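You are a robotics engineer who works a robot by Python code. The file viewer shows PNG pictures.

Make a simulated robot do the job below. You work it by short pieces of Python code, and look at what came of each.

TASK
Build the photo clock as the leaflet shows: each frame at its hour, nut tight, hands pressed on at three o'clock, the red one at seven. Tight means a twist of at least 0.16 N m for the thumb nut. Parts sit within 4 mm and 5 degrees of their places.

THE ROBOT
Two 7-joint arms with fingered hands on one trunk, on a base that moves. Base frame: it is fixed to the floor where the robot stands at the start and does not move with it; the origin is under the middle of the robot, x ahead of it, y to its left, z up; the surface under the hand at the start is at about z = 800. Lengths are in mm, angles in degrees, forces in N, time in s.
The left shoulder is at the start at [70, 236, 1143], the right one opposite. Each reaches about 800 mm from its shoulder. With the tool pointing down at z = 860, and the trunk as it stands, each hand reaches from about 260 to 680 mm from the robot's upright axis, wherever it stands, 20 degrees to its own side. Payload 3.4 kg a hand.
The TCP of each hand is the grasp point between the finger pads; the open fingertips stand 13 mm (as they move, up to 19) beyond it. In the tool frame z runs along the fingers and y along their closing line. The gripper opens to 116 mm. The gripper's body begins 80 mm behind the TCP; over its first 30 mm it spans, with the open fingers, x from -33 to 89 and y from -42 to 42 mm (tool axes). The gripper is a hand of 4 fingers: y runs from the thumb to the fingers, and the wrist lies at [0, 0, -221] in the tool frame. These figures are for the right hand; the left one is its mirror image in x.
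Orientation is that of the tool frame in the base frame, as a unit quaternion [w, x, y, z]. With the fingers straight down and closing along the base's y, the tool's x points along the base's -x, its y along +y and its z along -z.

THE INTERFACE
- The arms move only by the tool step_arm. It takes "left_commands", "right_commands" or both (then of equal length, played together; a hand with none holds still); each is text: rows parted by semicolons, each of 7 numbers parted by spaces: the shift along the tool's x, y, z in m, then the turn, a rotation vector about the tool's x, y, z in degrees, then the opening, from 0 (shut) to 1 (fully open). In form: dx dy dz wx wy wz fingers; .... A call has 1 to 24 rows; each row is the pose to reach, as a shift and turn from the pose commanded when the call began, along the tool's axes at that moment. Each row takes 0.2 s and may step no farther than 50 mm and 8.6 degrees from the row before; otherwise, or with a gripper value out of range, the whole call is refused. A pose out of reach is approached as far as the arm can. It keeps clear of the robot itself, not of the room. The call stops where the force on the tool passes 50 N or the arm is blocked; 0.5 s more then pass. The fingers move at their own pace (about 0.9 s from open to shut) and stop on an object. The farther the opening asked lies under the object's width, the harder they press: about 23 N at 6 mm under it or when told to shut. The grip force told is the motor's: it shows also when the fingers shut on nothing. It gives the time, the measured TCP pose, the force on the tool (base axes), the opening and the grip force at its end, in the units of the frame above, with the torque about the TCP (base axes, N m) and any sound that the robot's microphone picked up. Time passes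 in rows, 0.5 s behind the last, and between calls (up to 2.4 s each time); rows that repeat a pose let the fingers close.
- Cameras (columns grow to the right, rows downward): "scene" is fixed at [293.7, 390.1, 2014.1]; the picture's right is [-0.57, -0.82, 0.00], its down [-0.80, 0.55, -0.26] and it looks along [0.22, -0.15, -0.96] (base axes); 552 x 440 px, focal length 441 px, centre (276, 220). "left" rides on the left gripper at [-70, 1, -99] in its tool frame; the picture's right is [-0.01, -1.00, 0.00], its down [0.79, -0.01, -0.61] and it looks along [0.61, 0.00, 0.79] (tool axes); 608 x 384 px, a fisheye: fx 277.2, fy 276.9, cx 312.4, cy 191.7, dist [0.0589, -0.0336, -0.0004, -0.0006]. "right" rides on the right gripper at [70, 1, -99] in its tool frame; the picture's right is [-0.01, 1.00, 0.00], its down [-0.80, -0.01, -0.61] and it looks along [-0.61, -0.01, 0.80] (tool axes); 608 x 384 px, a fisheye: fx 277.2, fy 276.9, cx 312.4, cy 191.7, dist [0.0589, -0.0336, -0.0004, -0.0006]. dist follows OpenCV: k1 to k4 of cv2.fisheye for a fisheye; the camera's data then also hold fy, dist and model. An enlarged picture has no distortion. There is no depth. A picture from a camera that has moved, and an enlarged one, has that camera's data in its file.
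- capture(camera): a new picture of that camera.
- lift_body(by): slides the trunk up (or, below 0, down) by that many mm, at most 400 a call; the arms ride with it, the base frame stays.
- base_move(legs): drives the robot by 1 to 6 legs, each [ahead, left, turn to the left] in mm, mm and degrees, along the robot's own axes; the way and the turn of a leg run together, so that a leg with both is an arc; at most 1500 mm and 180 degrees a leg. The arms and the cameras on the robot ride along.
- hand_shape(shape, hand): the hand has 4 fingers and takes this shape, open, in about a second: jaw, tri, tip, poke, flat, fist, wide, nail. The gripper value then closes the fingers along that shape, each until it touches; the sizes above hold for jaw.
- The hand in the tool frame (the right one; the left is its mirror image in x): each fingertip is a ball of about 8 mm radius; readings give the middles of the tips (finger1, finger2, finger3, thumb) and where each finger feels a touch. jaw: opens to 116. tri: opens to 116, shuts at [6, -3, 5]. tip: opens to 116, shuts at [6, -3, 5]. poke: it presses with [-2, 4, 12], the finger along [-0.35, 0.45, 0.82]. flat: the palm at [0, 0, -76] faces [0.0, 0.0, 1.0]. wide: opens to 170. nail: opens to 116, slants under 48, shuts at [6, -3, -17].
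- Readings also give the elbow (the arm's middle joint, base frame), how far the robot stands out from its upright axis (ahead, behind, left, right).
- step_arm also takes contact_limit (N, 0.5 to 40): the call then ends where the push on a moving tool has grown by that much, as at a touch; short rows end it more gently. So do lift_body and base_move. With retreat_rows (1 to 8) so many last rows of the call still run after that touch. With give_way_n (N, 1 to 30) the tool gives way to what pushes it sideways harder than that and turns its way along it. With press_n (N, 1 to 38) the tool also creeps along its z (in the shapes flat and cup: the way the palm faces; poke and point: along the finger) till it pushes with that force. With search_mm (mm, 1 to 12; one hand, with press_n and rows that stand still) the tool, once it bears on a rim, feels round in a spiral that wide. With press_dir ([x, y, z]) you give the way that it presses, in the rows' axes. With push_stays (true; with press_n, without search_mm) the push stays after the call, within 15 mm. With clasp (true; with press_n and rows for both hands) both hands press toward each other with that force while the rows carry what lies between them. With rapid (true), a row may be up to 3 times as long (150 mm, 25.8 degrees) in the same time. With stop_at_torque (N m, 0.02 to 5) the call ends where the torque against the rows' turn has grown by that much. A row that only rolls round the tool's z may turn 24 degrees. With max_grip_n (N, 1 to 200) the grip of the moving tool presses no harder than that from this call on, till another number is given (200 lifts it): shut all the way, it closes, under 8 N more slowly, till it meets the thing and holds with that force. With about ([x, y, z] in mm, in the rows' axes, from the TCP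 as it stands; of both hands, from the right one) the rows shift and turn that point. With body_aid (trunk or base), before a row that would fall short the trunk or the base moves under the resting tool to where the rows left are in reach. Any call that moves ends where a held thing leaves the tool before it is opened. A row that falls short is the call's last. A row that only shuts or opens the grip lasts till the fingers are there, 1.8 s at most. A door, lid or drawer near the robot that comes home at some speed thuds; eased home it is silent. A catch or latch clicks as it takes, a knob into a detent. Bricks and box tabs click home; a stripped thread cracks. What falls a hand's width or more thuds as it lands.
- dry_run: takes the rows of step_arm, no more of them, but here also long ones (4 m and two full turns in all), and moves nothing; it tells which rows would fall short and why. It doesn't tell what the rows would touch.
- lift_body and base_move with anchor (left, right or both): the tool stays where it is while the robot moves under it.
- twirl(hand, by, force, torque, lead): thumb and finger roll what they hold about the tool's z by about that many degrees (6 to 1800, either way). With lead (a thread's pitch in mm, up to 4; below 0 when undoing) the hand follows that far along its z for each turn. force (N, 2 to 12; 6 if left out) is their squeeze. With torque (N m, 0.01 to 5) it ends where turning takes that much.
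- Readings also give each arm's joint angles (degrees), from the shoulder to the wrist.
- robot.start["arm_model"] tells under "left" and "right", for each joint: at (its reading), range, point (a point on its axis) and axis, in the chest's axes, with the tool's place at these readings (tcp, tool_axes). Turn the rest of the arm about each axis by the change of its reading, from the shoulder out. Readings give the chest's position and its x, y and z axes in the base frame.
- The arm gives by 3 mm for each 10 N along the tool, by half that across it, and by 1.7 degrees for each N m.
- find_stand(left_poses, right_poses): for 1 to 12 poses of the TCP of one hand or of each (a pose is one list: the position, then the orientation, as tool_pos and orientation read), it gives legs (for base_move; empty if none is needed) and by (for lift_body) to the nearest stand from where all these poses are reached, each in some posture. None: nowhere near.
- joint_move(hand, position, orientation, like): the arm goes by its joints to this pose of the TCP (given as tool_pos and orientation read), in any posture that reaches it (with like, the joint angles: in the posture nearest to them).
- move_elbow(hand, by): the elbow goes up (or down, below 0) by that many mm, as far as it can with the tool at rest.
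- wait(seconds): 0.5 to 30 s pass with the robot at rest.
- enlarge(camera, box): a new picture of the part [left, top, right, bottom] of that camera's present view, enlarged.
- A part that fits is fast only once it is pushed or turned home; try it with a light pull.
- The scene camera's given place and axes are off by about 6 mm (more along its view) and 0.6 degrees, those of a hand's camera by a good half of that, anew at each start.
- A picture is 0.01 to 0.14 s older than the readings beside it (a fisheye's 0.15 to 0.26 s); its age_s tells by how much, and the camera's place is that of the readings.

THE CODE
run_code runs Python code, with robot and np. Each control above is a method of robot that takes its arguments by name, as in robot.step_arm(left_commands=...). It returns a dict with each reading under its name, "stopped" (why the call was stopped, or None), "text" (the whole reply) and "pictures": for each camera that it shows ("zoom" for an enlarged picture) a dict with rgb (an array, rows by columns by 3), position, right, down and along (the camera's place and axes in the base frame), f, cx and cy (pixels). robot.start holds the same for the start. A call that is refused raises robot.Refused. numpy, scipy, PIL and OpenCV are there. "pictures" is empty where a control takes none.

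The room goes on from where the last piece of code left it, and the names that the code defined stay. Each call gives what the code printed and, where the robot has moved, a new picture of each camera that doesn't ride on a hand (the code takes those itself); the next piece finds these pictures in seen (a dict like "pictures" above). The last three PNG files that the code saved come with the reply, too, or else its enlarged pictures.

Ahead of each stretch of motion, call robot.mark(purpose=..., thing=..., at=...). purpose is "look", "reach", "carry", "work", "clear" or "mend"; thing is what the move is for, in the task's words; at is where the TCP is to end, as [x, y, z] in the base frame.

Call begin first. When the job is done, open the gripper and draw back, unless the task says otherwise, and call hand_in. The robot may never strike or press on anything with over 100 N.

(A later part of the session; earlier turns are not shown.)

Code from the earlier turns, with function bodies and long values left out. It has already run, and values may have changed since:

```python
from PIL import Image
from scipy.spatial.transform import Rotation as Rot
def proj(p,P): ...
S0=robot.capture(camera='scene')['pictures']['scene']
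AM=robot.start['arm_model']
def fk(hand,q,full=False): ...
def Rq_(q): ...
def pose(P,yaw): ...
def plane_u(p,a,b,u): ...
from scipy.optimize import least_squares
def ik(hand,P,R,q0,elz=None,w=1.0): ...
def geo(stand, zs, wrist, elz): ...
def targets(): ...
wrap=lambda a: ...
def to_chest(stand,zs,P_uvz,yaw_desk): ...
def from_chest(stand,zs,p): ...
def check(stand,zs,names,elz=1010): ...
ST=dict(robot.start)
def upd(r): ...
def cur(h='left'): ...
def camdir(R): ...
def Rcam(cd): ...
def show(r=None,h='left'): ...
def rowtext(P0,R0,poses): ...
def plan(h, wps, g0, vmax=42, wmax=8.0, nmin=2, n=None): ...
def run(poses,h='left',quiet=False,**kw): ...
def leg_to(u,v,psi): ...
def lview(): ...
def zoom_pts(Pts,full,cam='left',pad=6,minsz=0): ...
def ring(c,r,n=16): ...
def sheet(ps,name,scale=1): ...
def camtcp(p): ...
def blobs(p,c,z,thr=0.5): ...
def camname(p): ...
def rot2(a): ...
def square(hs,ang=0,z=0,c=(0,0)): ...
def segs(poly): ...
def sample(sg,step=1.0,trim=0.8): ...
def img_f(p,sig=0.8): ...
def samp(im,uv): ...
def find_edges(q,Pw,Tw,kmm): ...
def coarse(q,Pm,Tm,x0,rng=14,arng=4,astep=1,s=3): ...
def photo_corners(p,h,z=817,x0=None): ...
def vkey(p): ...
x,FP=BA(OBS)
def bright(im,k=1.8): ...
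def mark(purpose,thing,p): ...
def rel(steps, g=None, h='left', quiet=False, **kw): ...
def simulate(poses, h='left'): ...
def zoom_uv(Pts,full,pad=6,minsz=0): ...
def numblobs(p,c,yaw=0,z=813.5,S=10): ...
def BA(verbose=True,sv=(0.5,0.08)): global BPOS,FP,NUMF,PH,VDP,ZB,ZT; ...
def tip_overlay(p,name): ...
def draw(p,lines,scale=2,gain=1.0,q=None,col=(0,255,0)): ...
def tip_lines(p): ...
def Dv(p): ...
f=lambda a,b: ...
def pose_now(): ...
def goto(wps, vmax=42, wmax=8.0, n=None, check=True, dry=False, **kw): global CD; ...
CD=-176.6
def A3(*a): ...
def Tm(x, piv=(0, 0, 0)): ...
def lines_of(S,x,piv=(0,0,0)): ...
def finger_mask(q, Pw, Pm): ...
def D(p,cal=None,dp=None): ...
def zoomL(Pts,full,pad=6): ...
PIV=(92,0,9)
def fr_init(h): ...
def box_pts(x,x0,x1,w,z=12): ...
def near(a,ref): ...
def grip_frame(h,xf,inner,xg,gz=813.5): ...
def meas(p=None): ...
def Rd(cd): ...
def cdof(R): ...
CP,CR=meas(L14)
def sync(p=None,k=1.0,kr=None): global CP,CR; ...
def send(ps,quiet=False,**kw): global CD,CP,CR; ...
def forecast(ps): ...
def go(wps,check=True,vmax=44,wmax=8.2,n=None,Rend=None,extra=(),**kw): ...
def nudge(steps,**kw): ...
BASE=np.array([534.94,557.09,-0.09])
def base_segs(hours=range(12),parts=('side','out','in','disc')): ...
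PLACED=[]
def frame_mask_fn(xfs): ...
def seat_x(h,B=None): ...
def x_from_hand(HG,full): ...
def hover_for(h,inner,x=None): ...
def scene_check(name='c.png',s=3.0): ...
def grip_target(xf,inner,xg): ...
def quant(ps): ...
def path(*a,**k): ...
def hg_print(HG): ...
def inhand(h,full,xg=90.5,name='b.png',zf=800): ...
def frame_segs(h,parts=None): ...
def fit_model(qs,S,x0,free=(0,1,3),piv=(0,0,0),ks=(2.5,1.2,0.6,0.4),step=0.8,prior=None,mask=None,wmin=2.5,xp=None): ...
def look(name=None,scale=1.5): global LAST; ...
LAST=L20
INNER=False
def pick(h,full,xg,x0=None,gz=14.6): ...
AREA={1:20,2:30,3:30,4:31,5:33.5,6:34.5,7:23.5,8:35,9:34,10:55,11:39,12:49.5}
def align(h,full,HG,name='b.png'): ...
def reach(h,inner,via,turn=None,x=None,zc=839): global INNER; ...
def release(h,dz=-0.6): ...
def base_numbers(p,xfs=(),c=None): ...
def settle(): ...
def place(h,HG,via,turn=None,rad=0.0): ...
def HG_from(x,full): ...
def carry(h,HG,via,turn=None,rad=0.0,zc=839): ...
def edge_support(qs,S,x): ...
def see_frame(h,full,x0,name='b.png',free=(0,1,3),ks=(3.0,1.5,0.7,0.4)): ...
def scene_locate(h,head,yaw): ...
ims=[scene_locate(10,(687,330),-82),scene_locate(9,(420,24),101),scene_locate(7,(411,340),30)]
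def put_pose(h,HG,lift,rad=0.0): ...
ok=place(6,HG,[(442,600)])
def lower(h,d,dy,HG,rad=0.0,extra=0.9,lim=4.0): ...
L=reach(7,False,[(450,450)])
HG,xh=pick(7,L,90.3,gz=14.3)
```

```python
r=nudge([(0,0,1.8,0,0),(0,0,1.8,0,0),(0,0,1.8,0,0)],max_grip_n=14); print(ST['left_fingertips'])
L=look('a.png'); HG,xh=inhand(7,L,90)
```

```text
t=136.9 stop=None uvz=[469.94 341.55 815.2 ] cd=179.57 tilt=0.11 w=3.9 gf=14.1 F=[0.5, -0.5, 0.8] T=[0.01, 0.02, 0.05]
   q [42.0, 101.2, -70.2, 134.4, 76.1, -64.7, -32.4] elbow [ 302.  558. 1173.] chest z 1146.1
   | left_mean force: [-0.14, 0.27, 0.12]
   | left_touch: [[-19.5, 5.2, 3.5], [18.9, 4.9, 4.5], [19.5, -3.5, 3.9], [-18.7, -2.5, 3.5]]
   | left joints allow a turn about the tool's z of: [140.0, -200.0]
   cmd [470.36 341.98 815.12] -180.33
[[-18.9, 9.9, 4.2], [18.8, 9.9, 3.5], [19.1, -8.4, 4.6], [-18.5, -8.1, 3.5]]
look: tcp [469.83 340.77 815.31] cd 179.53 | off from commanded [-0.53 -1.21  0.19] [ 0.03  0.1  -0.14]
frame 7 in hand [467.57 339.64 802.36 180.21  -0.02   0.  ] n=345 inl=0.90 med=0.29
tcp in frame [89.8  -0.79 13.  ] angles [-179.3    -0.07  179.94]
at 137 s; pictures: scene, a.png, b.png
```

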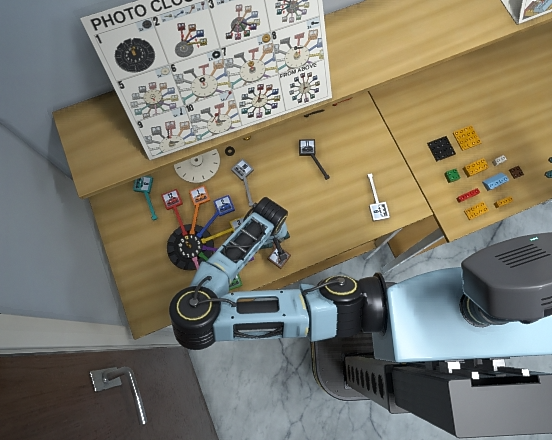

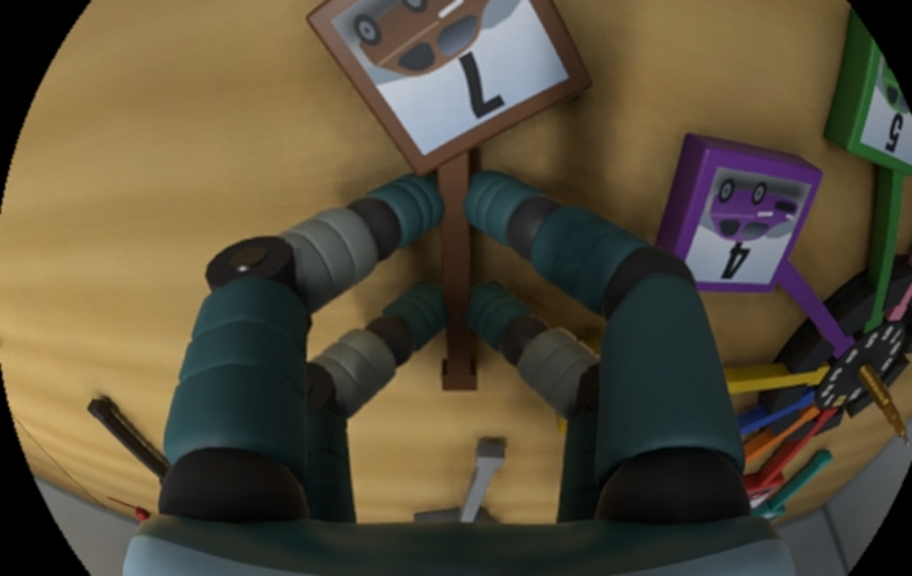

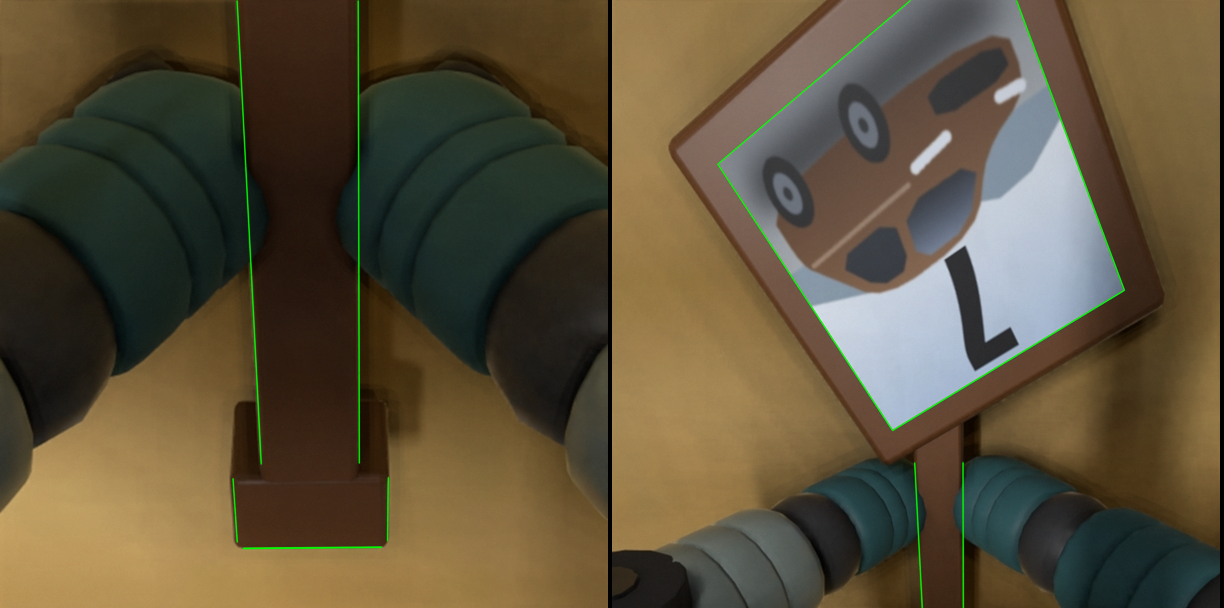

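```python
def place(h,HG,via,turn=None,rad=0.0,extra=0.9):
    d,dy,e=carry(h,HG,via,turn,rad); print(d.round(2),round(dy,2))
    Image.open('b.png').save('c.png')
    assert np.abs(d[:2]).max()<3.5 and abs(dy)<2 and 10.3<-d[2]<17
    r,(d2,dy2,e2)=lower(h,d,dy,HG,rad,extra)
    return abs(e2[2])<1.6 and not r['stopped']
ok=place(7,HG,[(442,500)],rad=0.2,extra=0.4); print(ok)
```

```text
put [457.3 602.6 826.5] -210.6 turn -30.3
forecast: rows 11 shelf clearance 145 at [ 469.  346. 1054.] max v 639 q7 -124..-34 end q [  49.  123.  -90.  104.  105.  -52. -124.] elbow [ 215.  559. 1228.] err 0.0
t=139.3 stop=None uvz=[457.15 602.54 824.7 ] cd=149.19 tilt=0.11 w=4.7 gf=14.8 F=[1.0, 0.4, 0.4] T=[-0.01, 0.0, 0.01]
   q [50.8, 122.4, -90.7, 103.8, 104.3, -52.5, -124.2] elbow [ 214.  559. 1226.] chest z 1150.4
   | left_touch: [[-18.8, 4.8, 3.6], [19.3, 4.9, 4.1], [19.5, -3.5, 4.4], [-17.9, -2.7, 3.6]]
   | left joints allow a turn about the tool's z of: [50.0, -330.0]
   cmd [457.32 602.65 826.46] -210.6
look: tcp [457.04 602.5  825.19] cd 149.18 | off from commanded [-0.28 -0.14 -1.28] [ 0.19 -0.02 -0.22]
frame 7 [454.81 602.93 812.45 149.37  -0.2    0.  ] n=332 inl=0.89 med=0.43
base by numerals [5, 6, 8, 9, 10] [534.01 556.8  800.04   0.04] rms px 0.11
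base by edges [533.45 557.15 800.17   0.02] n=192 inl=0.56 med=1.01
frame in slot axes: foot [-0.51  0.21 12.19] mid-slot [-0.51  0.03 12.25] head [-0.51 -1.08 12.58] yaw -0.67
[ -0.64  -0.07 -12.25] 0.67
t=141.6 stop=None uvz=[455.93 605.04 814.8 ] cd=149.66 tilt=0.26 w=4.6 gf=14.3 F=[0.6, 0.9, 0.9] T=[-0.02, -0.02, 0.0]
   q [50.5, 121.0, -92.2, 103.2, 103.9, -50.6, -123.3] elbow [ 219.  562. 1224.] chest z 1150.4
   | left_touch: [[-18.3, 4.7, 4.6], [19.2, 4.6, 4.9], [19.2, -4.5, 5.0], [-18.4, -3.0, 3.8]]
   | left joints allow a turn about the tool's z of: [50.0, -330.0]
   cmd [456.5  602.68 813.85] -209.94
look: tcp [456.44 604.17 813.64] cd 149.63 | off from commanded [-0.07  1.5  -0.2 ] [ 0.22  0.03 -0.43]
frame 7 [454.61 604.16 800.93 149.9    0.64   0.  ] n=334 inl=0.85 med=0.46
base by numerals [5, 6, 7, 8, 9, 10] [534.65 558.3  799.65  -0.07] rms px 0.07
base by edges [534.09 558.75 799.69  -0.06] n=136 inl=0.69 med=0.65
frame in slot axes: foot [0.07 0.48 1.86] mid-slot [0.07 0.47 1.68] head [0.06 0.41 0.62] yaw -0.03
False
at 142 s; pictures: scene, a.png, c.png, b.png
```

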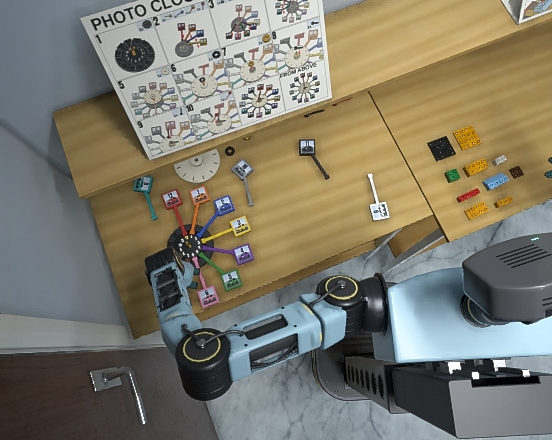

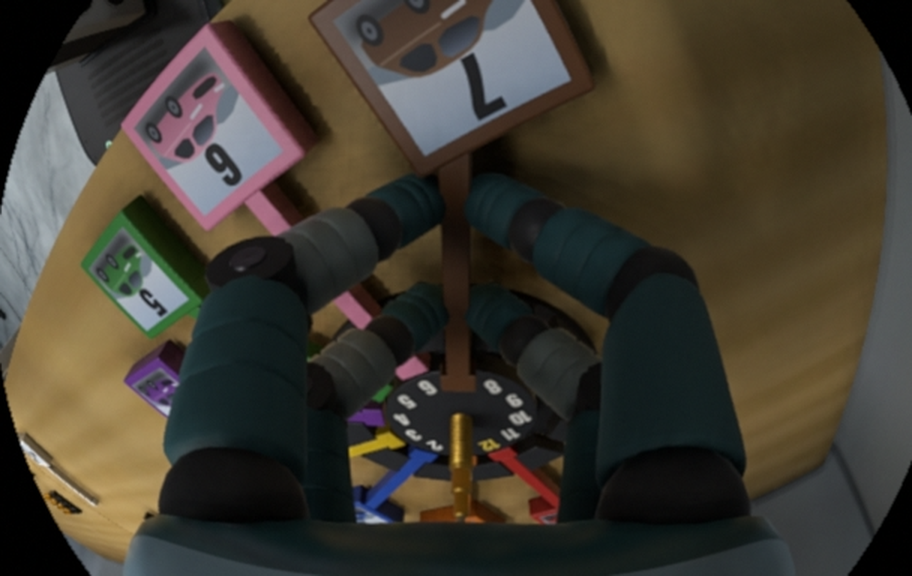

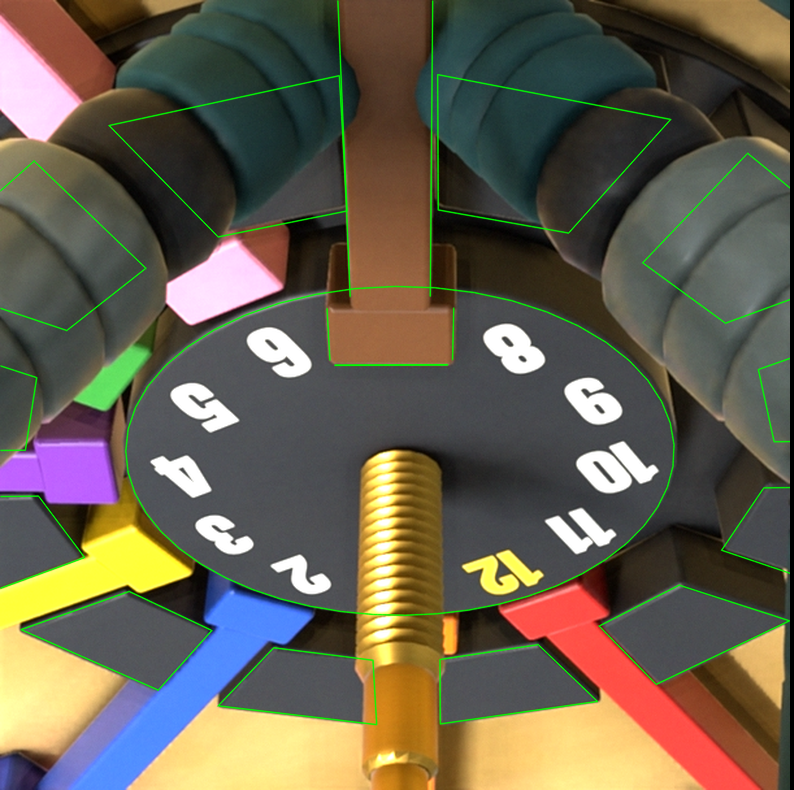

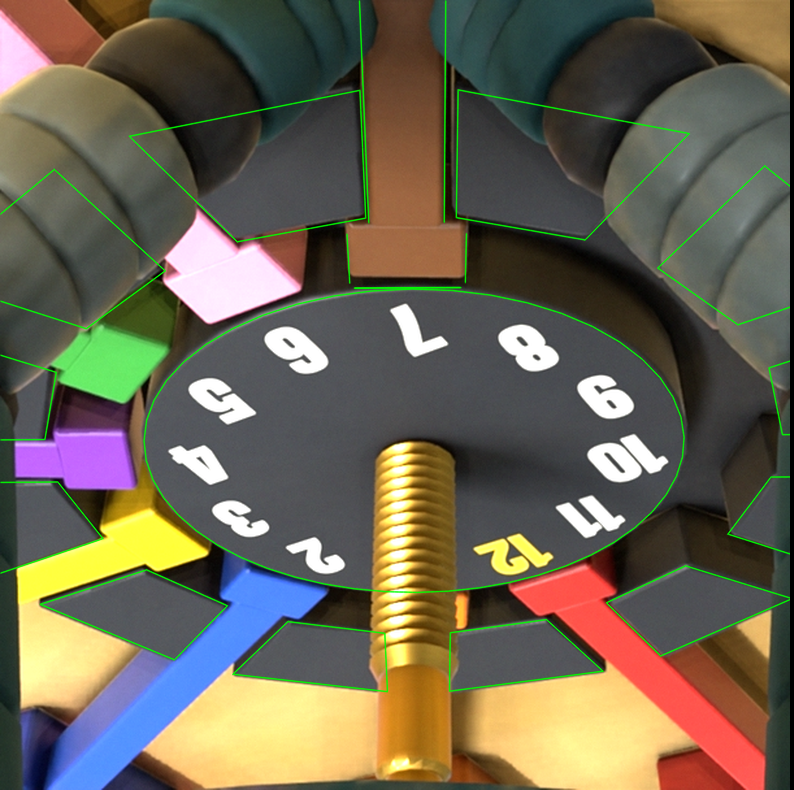

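```python
def chest_of(stand,zs):
    u0,v0,psi=stand; return A3(u0,v0,zs)+rot2(psi)@A3(2,0.5,0),rot2(psi)
def sim2(q,C,A,wps,label=''):
    # wps: (u,v,z,cd) in the desk frame, straight segments
    q=np.array(q,float); lo,hi=np.array(AM['left']['range']).T; off=A3(1,0,0)*0
    t,R=fk('left',q); prev=np.r_[A@t+C,0]; prev[3]=near(cdof(A@R),wps[0][3]) if abs(wrap(cdof(A@R)-wps[0][3]))<1e9 else 0
    for w in wps:
        w=np.array(w,float); n=int(max(np.linalg.norm(w[:3]-prev[:3])/25,abs(w[3]-prev[3])/8))+1; worst=1e9; low=1e9
        for s in np.linspace(0,1,n+1)[1:]:
            x=prev+(w-prev)*s; q,err=ikstep(q,A.T@(x[:3]-C),A.T@Rd(x[3]),lo,hi); J=fk('left',q,True)[2]@A.T+C
            for k in np.linspace(0,1,12):
                X=J[5]*(1-k)+J[3]*k; worst=min(worst,np.hypot(max(0,638-X[0]),max(0,1119-X[2]))-(36 if k<0.7 else 62))
            low=min(low,J[3][2])
        print(label,w.round(),'q',q.round(),'elbow',J[3].round(),'shelf',round(worst),'err',round(err,1)); prev=w
    return q
def ikstep(q,tp,tr,lo,hi):
    for it in range(40):
        t,Rt,J=fk('left',q,True); e=np.r_[tp-t,Rot.from_matrix(tr@Rt.T).as_rotvec()*200]
        if np.linalg.norm(e)<0.1: break
        Jm=np.zeros((6,7))
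        for i in range(7):
            dq=q.copy(); dq[i]+=0.1; t2,R2=fk('left',dq); Jm[:,i]=np.r_[t2-t,Rot.from_matrix(R2@Rt.T).as_rotvec()*200]/0.1
        d=Jm.T@np.linalg.solve(Jm@Jm.T+0.02*np.eye(6),e); blk=((q+d>hi-1)&(d>0))|((q+d<lo+1)&(d<0))
        if blk.any(): Jm[:,blk]=0; d=Jm.T@np.linalg.solve(Jm@Jm.T+0.02*np.eye(6),e)
        d*=min(1,4/np.abs(d).max()); q=np.clip(q+d,lo,hi)
    return q,np.linalg.norm(e)
lo,hi=np.array(AM['left']['range']).T
for stand,zs in[((108,96,-30),1148),((108,96,-30),1090)]:
    q=np.array(ST['left_joint angles'],float)
    for s in np.linspace(0,1,8):
        C,A=chest_of(A3(69.3,100.5,-20.4)*(1-s)+np.array(stand)*s,1150*(1-s)+zs*s); q,e=ikstep(q,A.T@(A3(457,603,835)-C),A.T@Rd(-210),lo,hi)
    print(stand,zs,q.round(),e)
    sim2(q,C,A,[(480,640,838,-200),(704,621,830,-180),(704,621,814,-180),(600,650,838,-200),(490,635,820,-240+0),(450,560,838,-220),(478,12,820,-191),(450,560,838,-240),(535,650,820,-270),(440,560,838,-220),(633,346,820,-189),(640,600,838,-130),(580,635,820,-120),(640,560,838,-130),(622,126,820,-172),(613,602,820,-150),(770,452,820,-180),(600,500,830,-180),(535,557,880,-180),(763,349,820,-180),(770,-8,810,-180)])
```

```text
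(108, 96, -30) 1148 [  55.  141. -106.  107.  111.  -47. -136.] 0.003385076072408054
 [ 480.  640.  838. -200.] q [  56.  135. -105.   95.  116.  -51. -132.] elbow [ 263.  524. 1239.] shelf 133 err 0.0
 [ 704.  621.  830. -180.] q [  55.   91.  -83.   43.  112.  -72. -111.] elbow [ 442.  491. 1137.] shelf 9 err 0.0
 [ 704.  621.  814. -180.] q [  53.   89.  -85.   41.  114.  -70. -112.] elbow [ 447.  487. 1130.] shelf 20 err 0.0
 [ 600.  650.  838. -200.] q [  52.  114.  -94.   70.  120.  -60. -132.] elbow [ 359.  526. 1198.] shelf 19 err 0.0
 [ 490.  635.  820. -240.] q [  57.  132. -107.   94.  114.  -50. -170.] elbow [ 275.  528. 1229.] shelf 48 err 0.0
 [ 450.  560.  838. -220.] q [  46.  143. -103.  118.  110.  -41. -139.] elbow [ 250.  503. 1283.] shelf 138 err 0.0
 [ 478.   12.  820. -191.] q [-65. 144.  44. 126.  90. -50.  11.] elbow [ 548.  280. 1230.] shelf 28 err 22.4
 [ 450.  560.  838. -240.] q [ -65.   21.   75.  118.   67.  -96. -160.] elbow [ 157.  481. 1037.] shelf 28 err 0.0
 [ 535.  650.  820. -270.] q [ -66.   44.   65.   98.   59.  -86. -166.] elbow [ 254.  525. 1065.] shelf 88 err 79.7
 [ 440.  560.  838. -220.] q [ -66.   19.   76.  119.   67.  -96. -141.] elbow [ 148.  476. 1039.] shelf 93 err 0.1
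 [ 633.  346.  820. -189.] q [-27.  55.  29. 112.  61. -99. -66.] elbow [ 365.  488. 1009.] shelf 42 err 0.0
 [ 640.  600.  838. -130.] q [ -30.   54.   58.   74.   54. -101.  -55.] elbow [ 355.  498. 1020.] shelf 24 err 0.1
 [ 580.  635.  820. -120.] q [ -36.   45.   68.   78.   51. -101.  -53.] elbow [ 311.  496. 1002.] shelf 32 err 0.0
 [ 640.  560.  838. -130.] q [ -29.   51.   56.   83.   54. -103.  -49.] elbow [ 347.  493. 1007.] shelf 24 err 0.0
 [ 622.  126.  820. -172.] q [  19.   41.  -19.  110.   47. -110.  -23.] elbow [454. 366. 956.] shelf 25 err 0.0
 [ 613.  602.  820. -150.] q [-39.  51.  61.  79.  58. -97. -74.] elbow [ 324.  506. 1021.] shelf 43 err 0.1
 [ 770.  452.  820. -180.] q [ 19.  67.  -6.  59.  64. -90. -86.] elbow [ 465.  450. 1053.] shelf 35 err 0.0
 [ 600.  500.  830. -180.] q [-45.  46.  57. 103.  62. -99. -84.] elbow [ 297.  506. 1016.] shelf 33 err 0.0
 [ 535.  557.  880. -180.] q [ -53.   37.   76.  108.   65. -107.  -95.] elbow [ 245.  506. 1022.] shelf 41 err 0.0
 [ 763.  349.  820. -180.] q [ 23.  65. -17.  74.  66. -91. -68.] elbow [ 472.  440. 1047.] shelf 7 err 0.0
 [ 770.   -8.  810. -180.] q [ 64.  13. -41.  34.  42. -90. -50.] elbow [ 526.  174. 1052.] shelf 24 err 0.0
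(108, 96, -30) 1090 [  35.  146.  -97.  110.  131.  -44. -147.] 0.00047352947533064695
 [ 480.  640.  838. -200.] q [  35.  140.  -96.   98.  136.  -49. -142.] elbow [ 287.  493. 1244.] shelf 133 err 0.0
 [ 704.  621.  830. -180.] q [  11.   99.  -42.   48.  119.  -74. -111.] elbow [ 436.  494. 1120.] shelf 13 err 0.0
 [ 704.  621.  814. -180.] q [  11.   98.  -42.   47.  118.  -73. -111.] elbow [ 438.  493. 1111.] shelf 27 err 0.0
 [ 600.  650.  838. -200.] q [  24.  121.  -79.   73.  139.  -59. -139.] elbow [ 373.  502. 1199.] shelf 21 err 0.0
 [ 490.  635.  820. -240.] q [  55.  138.  -98.   97.  115.  -58. -171.] elbow [ 252.  518. 1192.] shelf 48 err 0.0
 [ 450.  560.  838. -220.] q [  12.  145.  -91.  115.  158.  -34. -172.] elbow [ 337.  443. 1294.] shelf 138 err 16.6
 [ 478.   12.  820. -191.] q [ 118.   34. -128.  124.   99.  -60.    9.] elbow [ 543.  271. 1188.] shelf 33 err 0.1
 [ 450.  560.  838. -240.] q [  28.  142.  -91.  112.  134.  -45. -172.] elbow [ 302.  478. 1264.] shelf 35 err 31.0
 [ 535.  650.  820. -270.] q [  68.  133.  -96.  101.   90.  -65. -172.] elbow [ 261.  533. 1150.] shelf 97 err 53.1
 [ 440.  560.  838. -220.] q [  13.  146.  -93.  117.  157.  -33. -172.] elbow [ 332.  443. 1295.] shelf 101 err 17.0
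 [ 633.  346.  820. -189.] q [ 29. 110. -50. 115.  99. -66. -59.] elbow [ 402.  504. 1163.] shelf 35 err 0.0
 [ 640.  600.  838. -130.] q [ 32. 117. -72.  77. 124. -64. -54.] elbow [ 374.  510. 1179.] shelf 18 err 0.1
 [ 580.  635.  820. -120.] q [ 36. 123. -85.  81. 130. -56. -53.] elbow [ 346.  513. 1194.] shelf 32 err 0.0
 [ 640.  560.  838. -130.] q [ 30. 119. -68.  86. 122. -61. -46.] elbow [ 371.  506. 1192.] shelf 17 err 0.0
 [ 622.  126.  820. -172.] q [  35.   55.  -34.  113.   66. -106.  -12.] elbow [495. 393. 967.] shelf 17 err 0.1
 [ 613.  602.  820. -150.] q [ 32. 120. -77.  82. 126. -58. -75.] elbow [ 363.  510. 1190.] shelf 39 err 0.1
 [ 770.  452.  820. -180.] q [ 35.  81. -34.  63.  83. -88. -81.] elbow [ 466.  470. 1056.] shelf 16 err 0.1
 [ 600.  500.  830. -180.] q [ 31. 127. -70. 106. 118. -54. -84.] elbow [ 346.  500. 1220.] shelf 12 err 0.0
 [ 535.  557.  880. -180.] q [ 39. 142. -79. 109. 123. -58. -99.] elbow [ 276.  490. 1248.] shelf 41 err 0.0
 [ 763.  349.  820. -180.] q [ 29.  70. -20.  77.  71. -97. -66.] elbow [ 476.  449. 1016.] shelf -2 err 0.0
 [ 770.   -8.  810. -180.] q [ 68.  16. -43.  42.  46. -98. -46.] elbow [ 536.  187. 1009.] shelf 42 err 0.0
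at 142 s; pictures: none, as the robot has not moved
```

```python
sheet([scene_locate(9,(420,24),78.7)],'c.png',1.5)
Ph,cdh=hover_for(9,True); print(Ph,cdh,CD)
cdh=near(cdh,0)
ps=path([(CP[0],CP[1],830,CD,0.2),(450,450,840,CD+50,0.2),(*Ph,836,cdh,0.2),(*Ph,814,cdh,0.2)],wmax=13); forecast(ps)
print(len(ps)); print(robot.dry_run(left_commands=rowtext(CP,CR,ps[:24]))['text'])
```

```text
scene: frame 9 [416.5  31.3  77.9] n=304 inl=0.69 med=0.87
[475.16678648  18.6266559 ] -12.147067140279233 -209.9367996889035
forecast: rows 20 shelf clearance 139 at [ 474.   29. 1059.] max v 634 q7 -121..167 end q [  51.   26.  -68.  105.   57. -100.  167.] elbow [444. 319. 996.] err 0.0
20
left hand would fall short: row 15, 16, 17, 18, 19, 20 (row 15: joint 7 at its end (1 is at the shoulder); short by 4.0 mm and 27.0 degrees; another posture of the arm reaches the last pose; with body_aid the robot looks for a place from which the rows are in reach)
left fingertips at the last pose, as now bent (base frame): [[491.0, -75.0, 810.0], [456.0, -59.0, 809.0], [448.0, -77.0, 809.0], [483.0, -92.0, 810.0]]
at 142 s; pictures: scene, c.png
```

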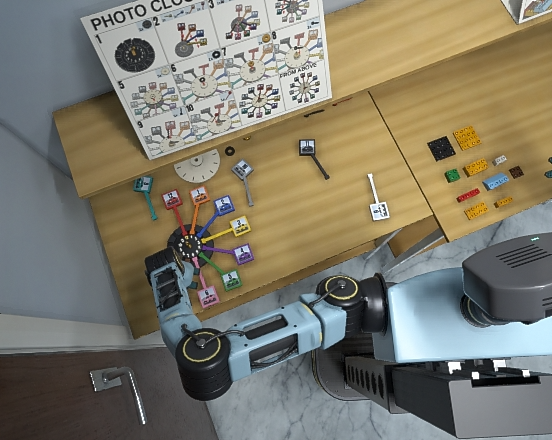

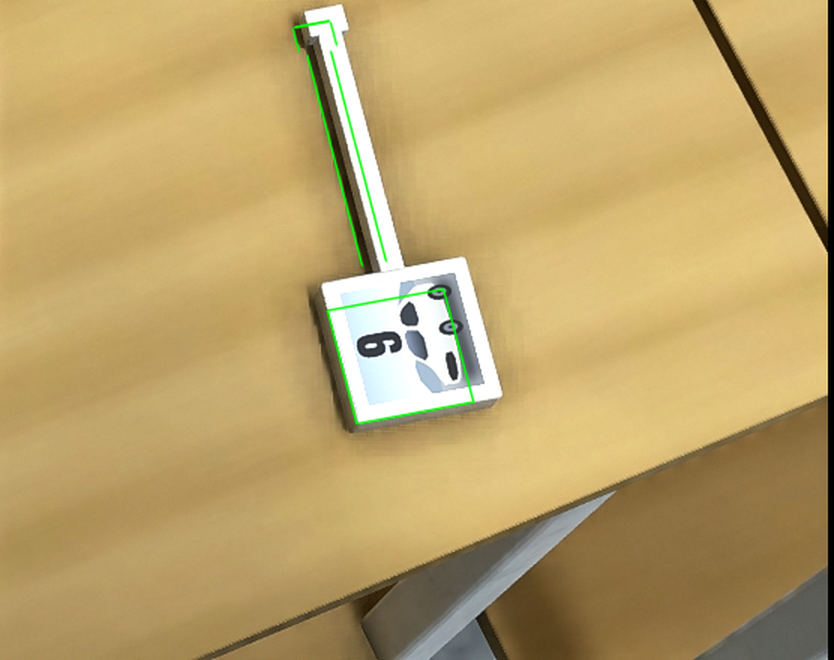

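```python
def rowtext(P0,R0,poses):
    out=[]; prev=np.zeros(3)
    for P,R,g in poses:
        d=R0.T@(np.asarray(P)-P0)/1000; w=Rot.from_matrix(R0.T@R).as_rotvec(degrees=True); a=np.linalg.norm(w)
        if a>1e-6:
            w2=w*(a-360)/a
            if np.linalg.norm(w2-prev)<np.linalg.norm(w-prev): w=w2
        prev=w; out.append(' '.join(f'{v:.5f}' for v in d)+' '+' '.join(f'{v:.3f}' for v in w)+f' {g:.4f}')
    return '; '.join(out)
FP[9]=np.array([421.5,26.5,78.3]); uv=proj(D(S0),A3(460,18,814)); p=robot.enlarge(camera='scene',box=[int(uv[0]-46),int(uv[1]-37),int(uv[0]+46),int(uv[1]+37)])['pictures']['zoom']
x,info=fit_model([D(p)],frame_segs(9),fr_init(9),(0,1,3),PIV,ks=(1.5,1.0)); R,t=Tm(x,PIV); c=R@A3(150,0,0)+t; FP[9]=np.array([c[0],c[1],x[3]+270]); print(FP[9],info)
Image.fromarray(draw(p,lines_of(frame_segs(9),x,PIV),1.5,1)).save('c.png')
Ph,cdh=hover_for(9,True); cdh=near(cdh,0)
ps=path([(CP[0],CP[1],830,CD,0.2),(450,450,840,CD+50,0.2),(*Ph,836,cdh,0.2),(*Ph,814,cdh,0.2)],wmax=13); forecast(ps)
print(robot.dry_run(left_commands=rowtext(CP,CR,ps[:24]))['text'])
```

```text
[420.23951603  25.18508724  78.06620567] n=398 inl=0.99 med=0.40
forecast: rows 20 shelf clearance 135 at [ 478.   23. 1059.] max v 634 q7 -121..167 end q [  51.   25.  -68.  103.   57. -100.  166.] elbow [445. 313. 996.] err 0.0
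every row is in reach
left fingertips at the last pose, as now bent (base frame): [[493.0, -81.0, 810.0], [458.0, -66.0, 809.0], [451.0, -83.0, 809.0], [486.0, -98.0, 810.0]]
at 142 s; pictures: scene, c.png
```

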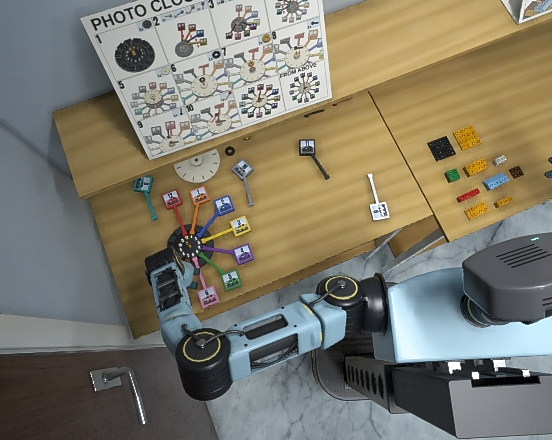

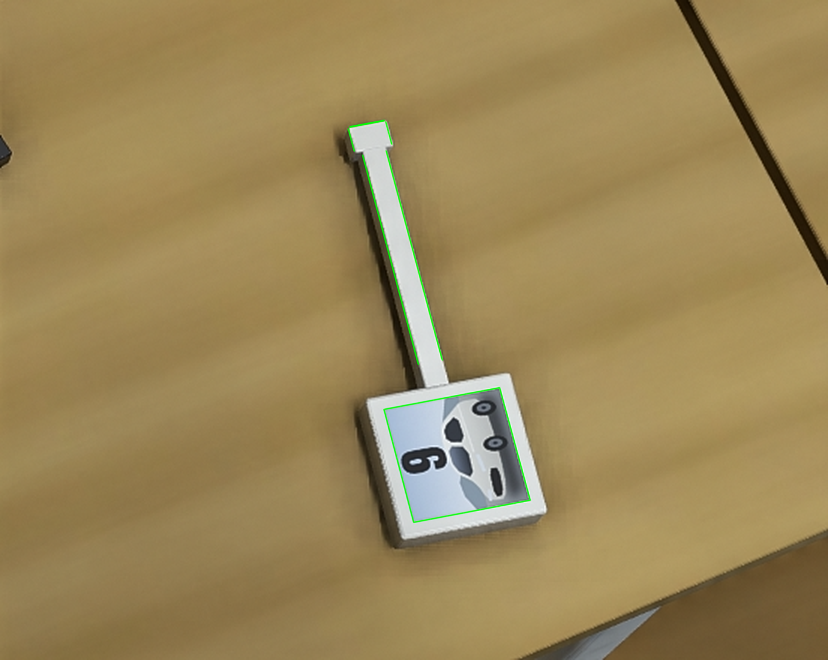

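```python
WMAX=12.0
def go(wps,check=True,vmax=44,wmax=None,n=None,Rend=None,extra=(),**kw):
    global WMAX
    ps=path(wps,vmax,wmax or WMAX,n,Rend); ps+=[(ps[-1][0],ps[-1][1],g) for g in extra]
    if check:
        c,qs=forecast(ps)
        if c<8 or np.abs(qs[:,6]).max()>169.5: raise RuntimeError('forecast says no')
    t0=ST['t']
    try: return send(ps,**kw)
    except robot.Refused as e:
        print('refused:',e)
        if wmax is None and WMAX>8.5 and ST['t']==t0: WMAX=8.2; return go(wps,check,vmax,None,n,Rend,extra,**kw)
        raise
release(7,-0.4)
L=reach(9,True,[(450,450)],turn=198)
scene_check('d.png')
xf,_,_=see_frame(9,L,fr_init(9),'b.png',free=(0,1,2,3))
Image.open('d.png').save('c.png')
```

```text
let go 20.6 [-0.9, -0.4, 4.7] None
hover [478.9  12.8] -11.9 turn 198.0
forecast: rows 21 shelf clearance 135 at [ 479.   16. 1058.] max v 635 q7 -121..167 end q [  52.   25.  -66.  105.   58. -103.  167.] elbow [449. 312. 999.] err 0.0
refused: row 2 steps farther than a row can; nothing moved
forecast: rows 29 shelf clearance 135 at [ 479.   15. 1058.] max v 636 q7 -122..167 end q [  52.   25.  -66.  105.   58. -103.  167.] elbow [449. 312. 999.] err 0.0
t=151.4 stop=None uvz=[478.62  11.96 829.1 ] cd=-11.82 tilt=0.36 w=23.3 gf=0.1 F=[-0.5, 0.7, -0.3] T=[0.0, -0.02, 0.0]
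   q [52.4, 25.7, -66.6, 105.6, 58.1, -102.6, 167.4] elbow [450. 313. 998.] chest z 1147.7
   | left joints allow a turn about the tool's z of: [340.0, -10.0]
   cmd [478.94  12.78 830.  ] -11.93
look: tcp [477.65  12.66 828.67] cd -11.9 | off from commanded [-1.3  -0.12 -1.33] [ 0.14 -0.25  0.04]
frame 9 [ 475.97   14.06  799.96 -192.11    0.      0.  ] n=388 inl=0.96 med=0.38
at 151 s; pictures: scene, d.png, b.png, c.png
```

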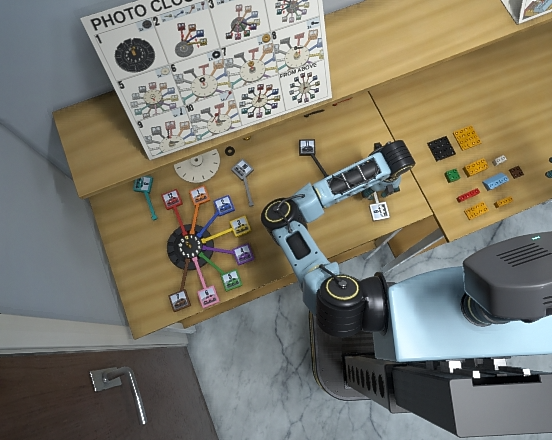

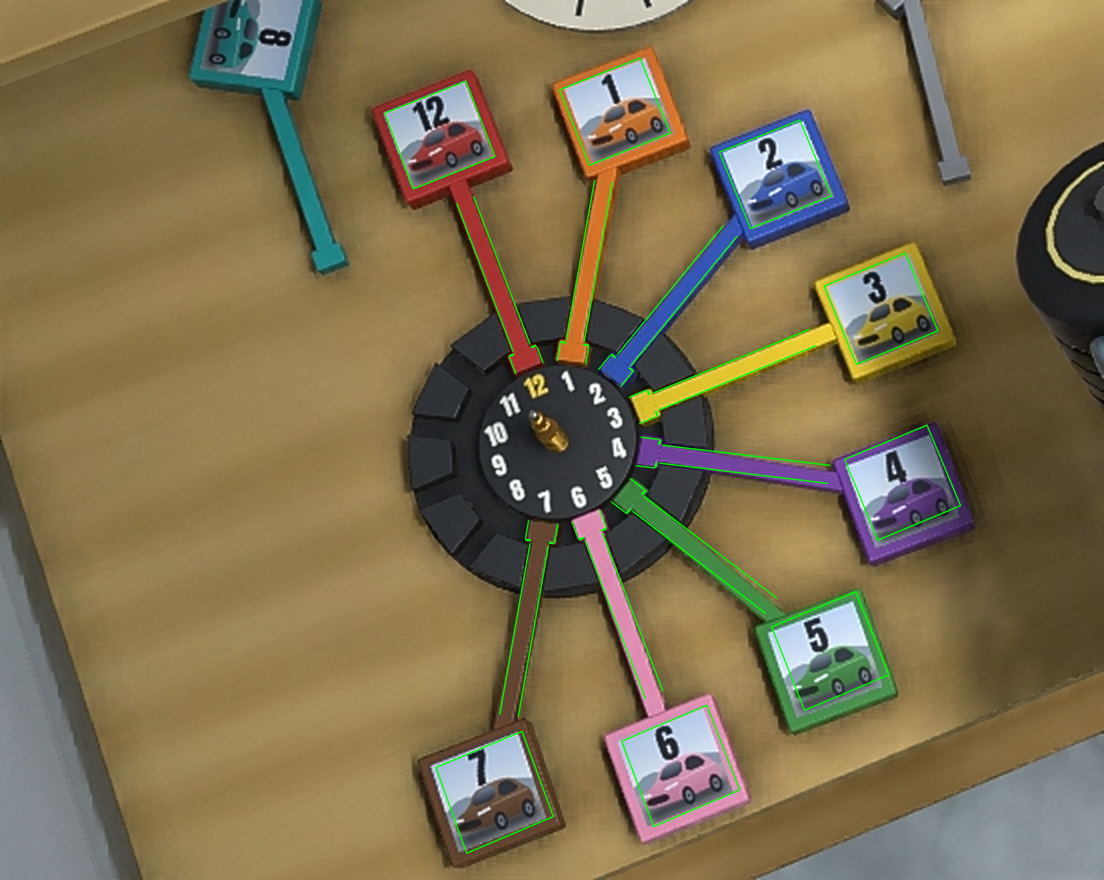

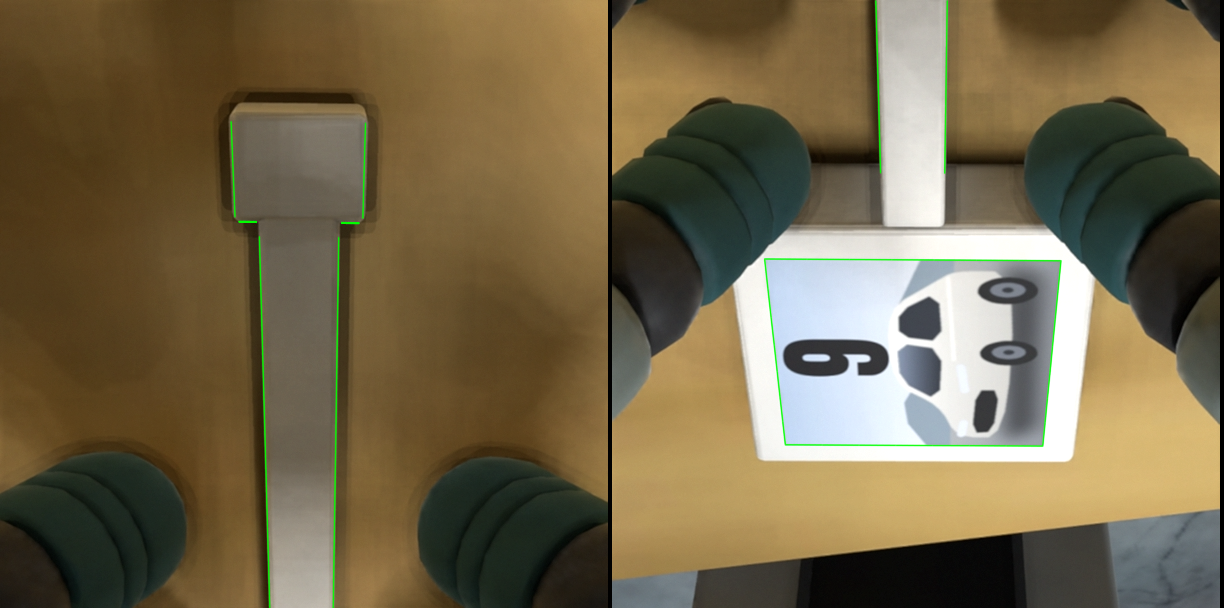

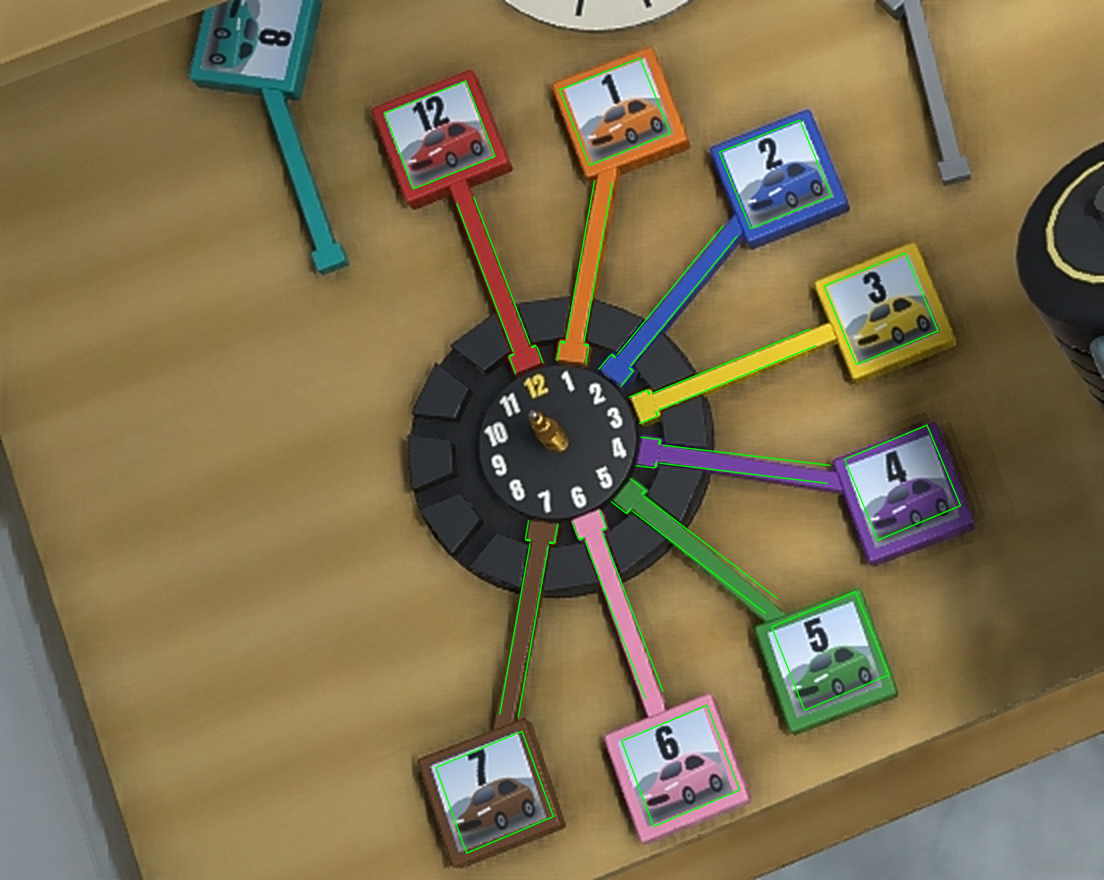

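```python
def survey(hours=None,name='c.png'):
    global INNER
    keep=INNER; INNER=False; out={}; ims=[]
    uv=proj(D(S0),A3(BASE[0],BASE[1],814)); p=robot.enlarge(camera='scene',box=[int(uv[0]-46),int(uv[1]-37),int(uv[0]+46),int(uv[1]+37)])['pictures']['zoom']
    B=BASE.copy()
    if not DIAL_ON:
        b=numblobs(p,BASE[:2],BASE[2],ZB); hs=[h for h in b if abs(b[h][2]/AREA[h]-1)<0.15]
        if len(hs)>=5:
            s=least_squares(lambda x:(np.array([(rot2(x[2])@np.r_[NUMF[h-1],0])[:2]+x[:2]-b[h][1] for h in hs])).ravel(),BASE); B=s.x; print('base in scene',B.round(2))
    for h in hours or PLACED:
        x0=seat_x(h,B); R,t=Tm(x0,PIV); uv=proj(D(S0),R@A3(125,0,14)+t)
        p=robot.enlarge(camera='scene',box=[int(uv[0]-46),int(uv[1]-37),int(uv[0]+46),int(uv[1]+37)])['pictures']['zoom']; q=D(p)
        S=segs(square(19.05,30*h,14.3,(150,0))); Pm,Tn,I=sample(segs(square(19.05)),2); P2,T2_,_=sample(segs(square(24)),4); c=R@A3(150,0,14.3)+t
        xc=coarse(q,np.r_[Pm,P2],np.r_[Tn,T2_],np.r_[c,B[2]],rng=6,arng=4)
        x,info=fit_model([q],segs(square(19.05)),np.array([xc[0],xc[1],814.3,xc[3],0,0]),(0,1,3),ks=(1.2,0.9))
        e=R.T@(x[:3]-c); out[h]=(e[0],e[1],x[3]-B[2]); print(f'frame {h}: head radial {e[0]:.1f} across {e[1]:.1f} turn {x[3]-B[2]:.1f}  {info}')
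    INNER=keep; return out
DIAL_ON=False
survey()
HG,xh=pick(9,L,93,gz=14.8)
```

```text
base in scene [534.79 556.82  -0.1 ]
frame 12: head radial 0.3 across 1.2 turn 0.2  n=180 inl=1.00 med=0.25
frame 1: head radial 0.5 across -0.9 turn -1.0  n=180 inl=1.00 med=0.27
frame 2: head radial 0.4 across -0.4 turn -0.2  n=180 inl=1.00 med=0.14
frame 3: head radial 0.7 across -0.1 turn -0.1  n=180 inl=1.00 med=0.29
frame 4: head radial 0.4 across -3.3 turn -2.1  n=180 inl=1.00 med=0.13
frame 5: head radial 0.3 across -3.8 turn -2.4  n=180 inl=1.00 med=0.21
frame 6: head radial -0.4 across -1.9 turn -1.1  n=180 inl=0.97 med=0.45
frame 7: head radial 0.4 across -2.3 turn -1.5  n=180 inl=1.00 med=0.16
frame 9 [ 475.97   14.06  799.96 -192.12    0.      0.  ] n=389 inl=0.96 med=0.36
delta [ -2.36   0.72 -14.31] -0.17
t=153.8 stop=None uvz=[476.21  13.82 815.3 ] cd=-11.82 tilt=0.36 w=3.8 gf=14.1 F=[0.3, -0.4, -0.1] T=[0.02, -0.03, 0.02]
   q [51.0, 26.1, -67.5, 105.4, 56.7, -101.1, 167.2] elbow [445. 317. 996.] chest z 1147.7
   | left_touch: [[-18.5, 4.2, 5.3], [18.4, 5.2, 4.3], [18.0, -3.0, 5.3], [-18.4, -3.9, 4.4]]
   | left joints allow a turn about the tool's z of: [350.0, -20.0]
   cmd [476.58  13.5  815.69] -12.1
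[[-19.7, 9.0, 5.2], [19.1, 9.9, 4.1], [19.4, -8.3, 4.5], [-17.7, -10.7, 3.9]]
look: tcp [476.37  14.54 815.41] cd -11.84 | off from commanded [-0.21  1.04 -0.27] [ 0.13 -0.31  0.27]
frame 9 in hand [478.2   14.83 801.49 166.32   0.37   0.  ] n=350 inl=0.90 med=0.58
tcp in frame [93.68  0.4  13.98] angles [  -1.83    0.12 -179.79]
at 154 s; pictures: scene, c.png, a.png, b.png
```

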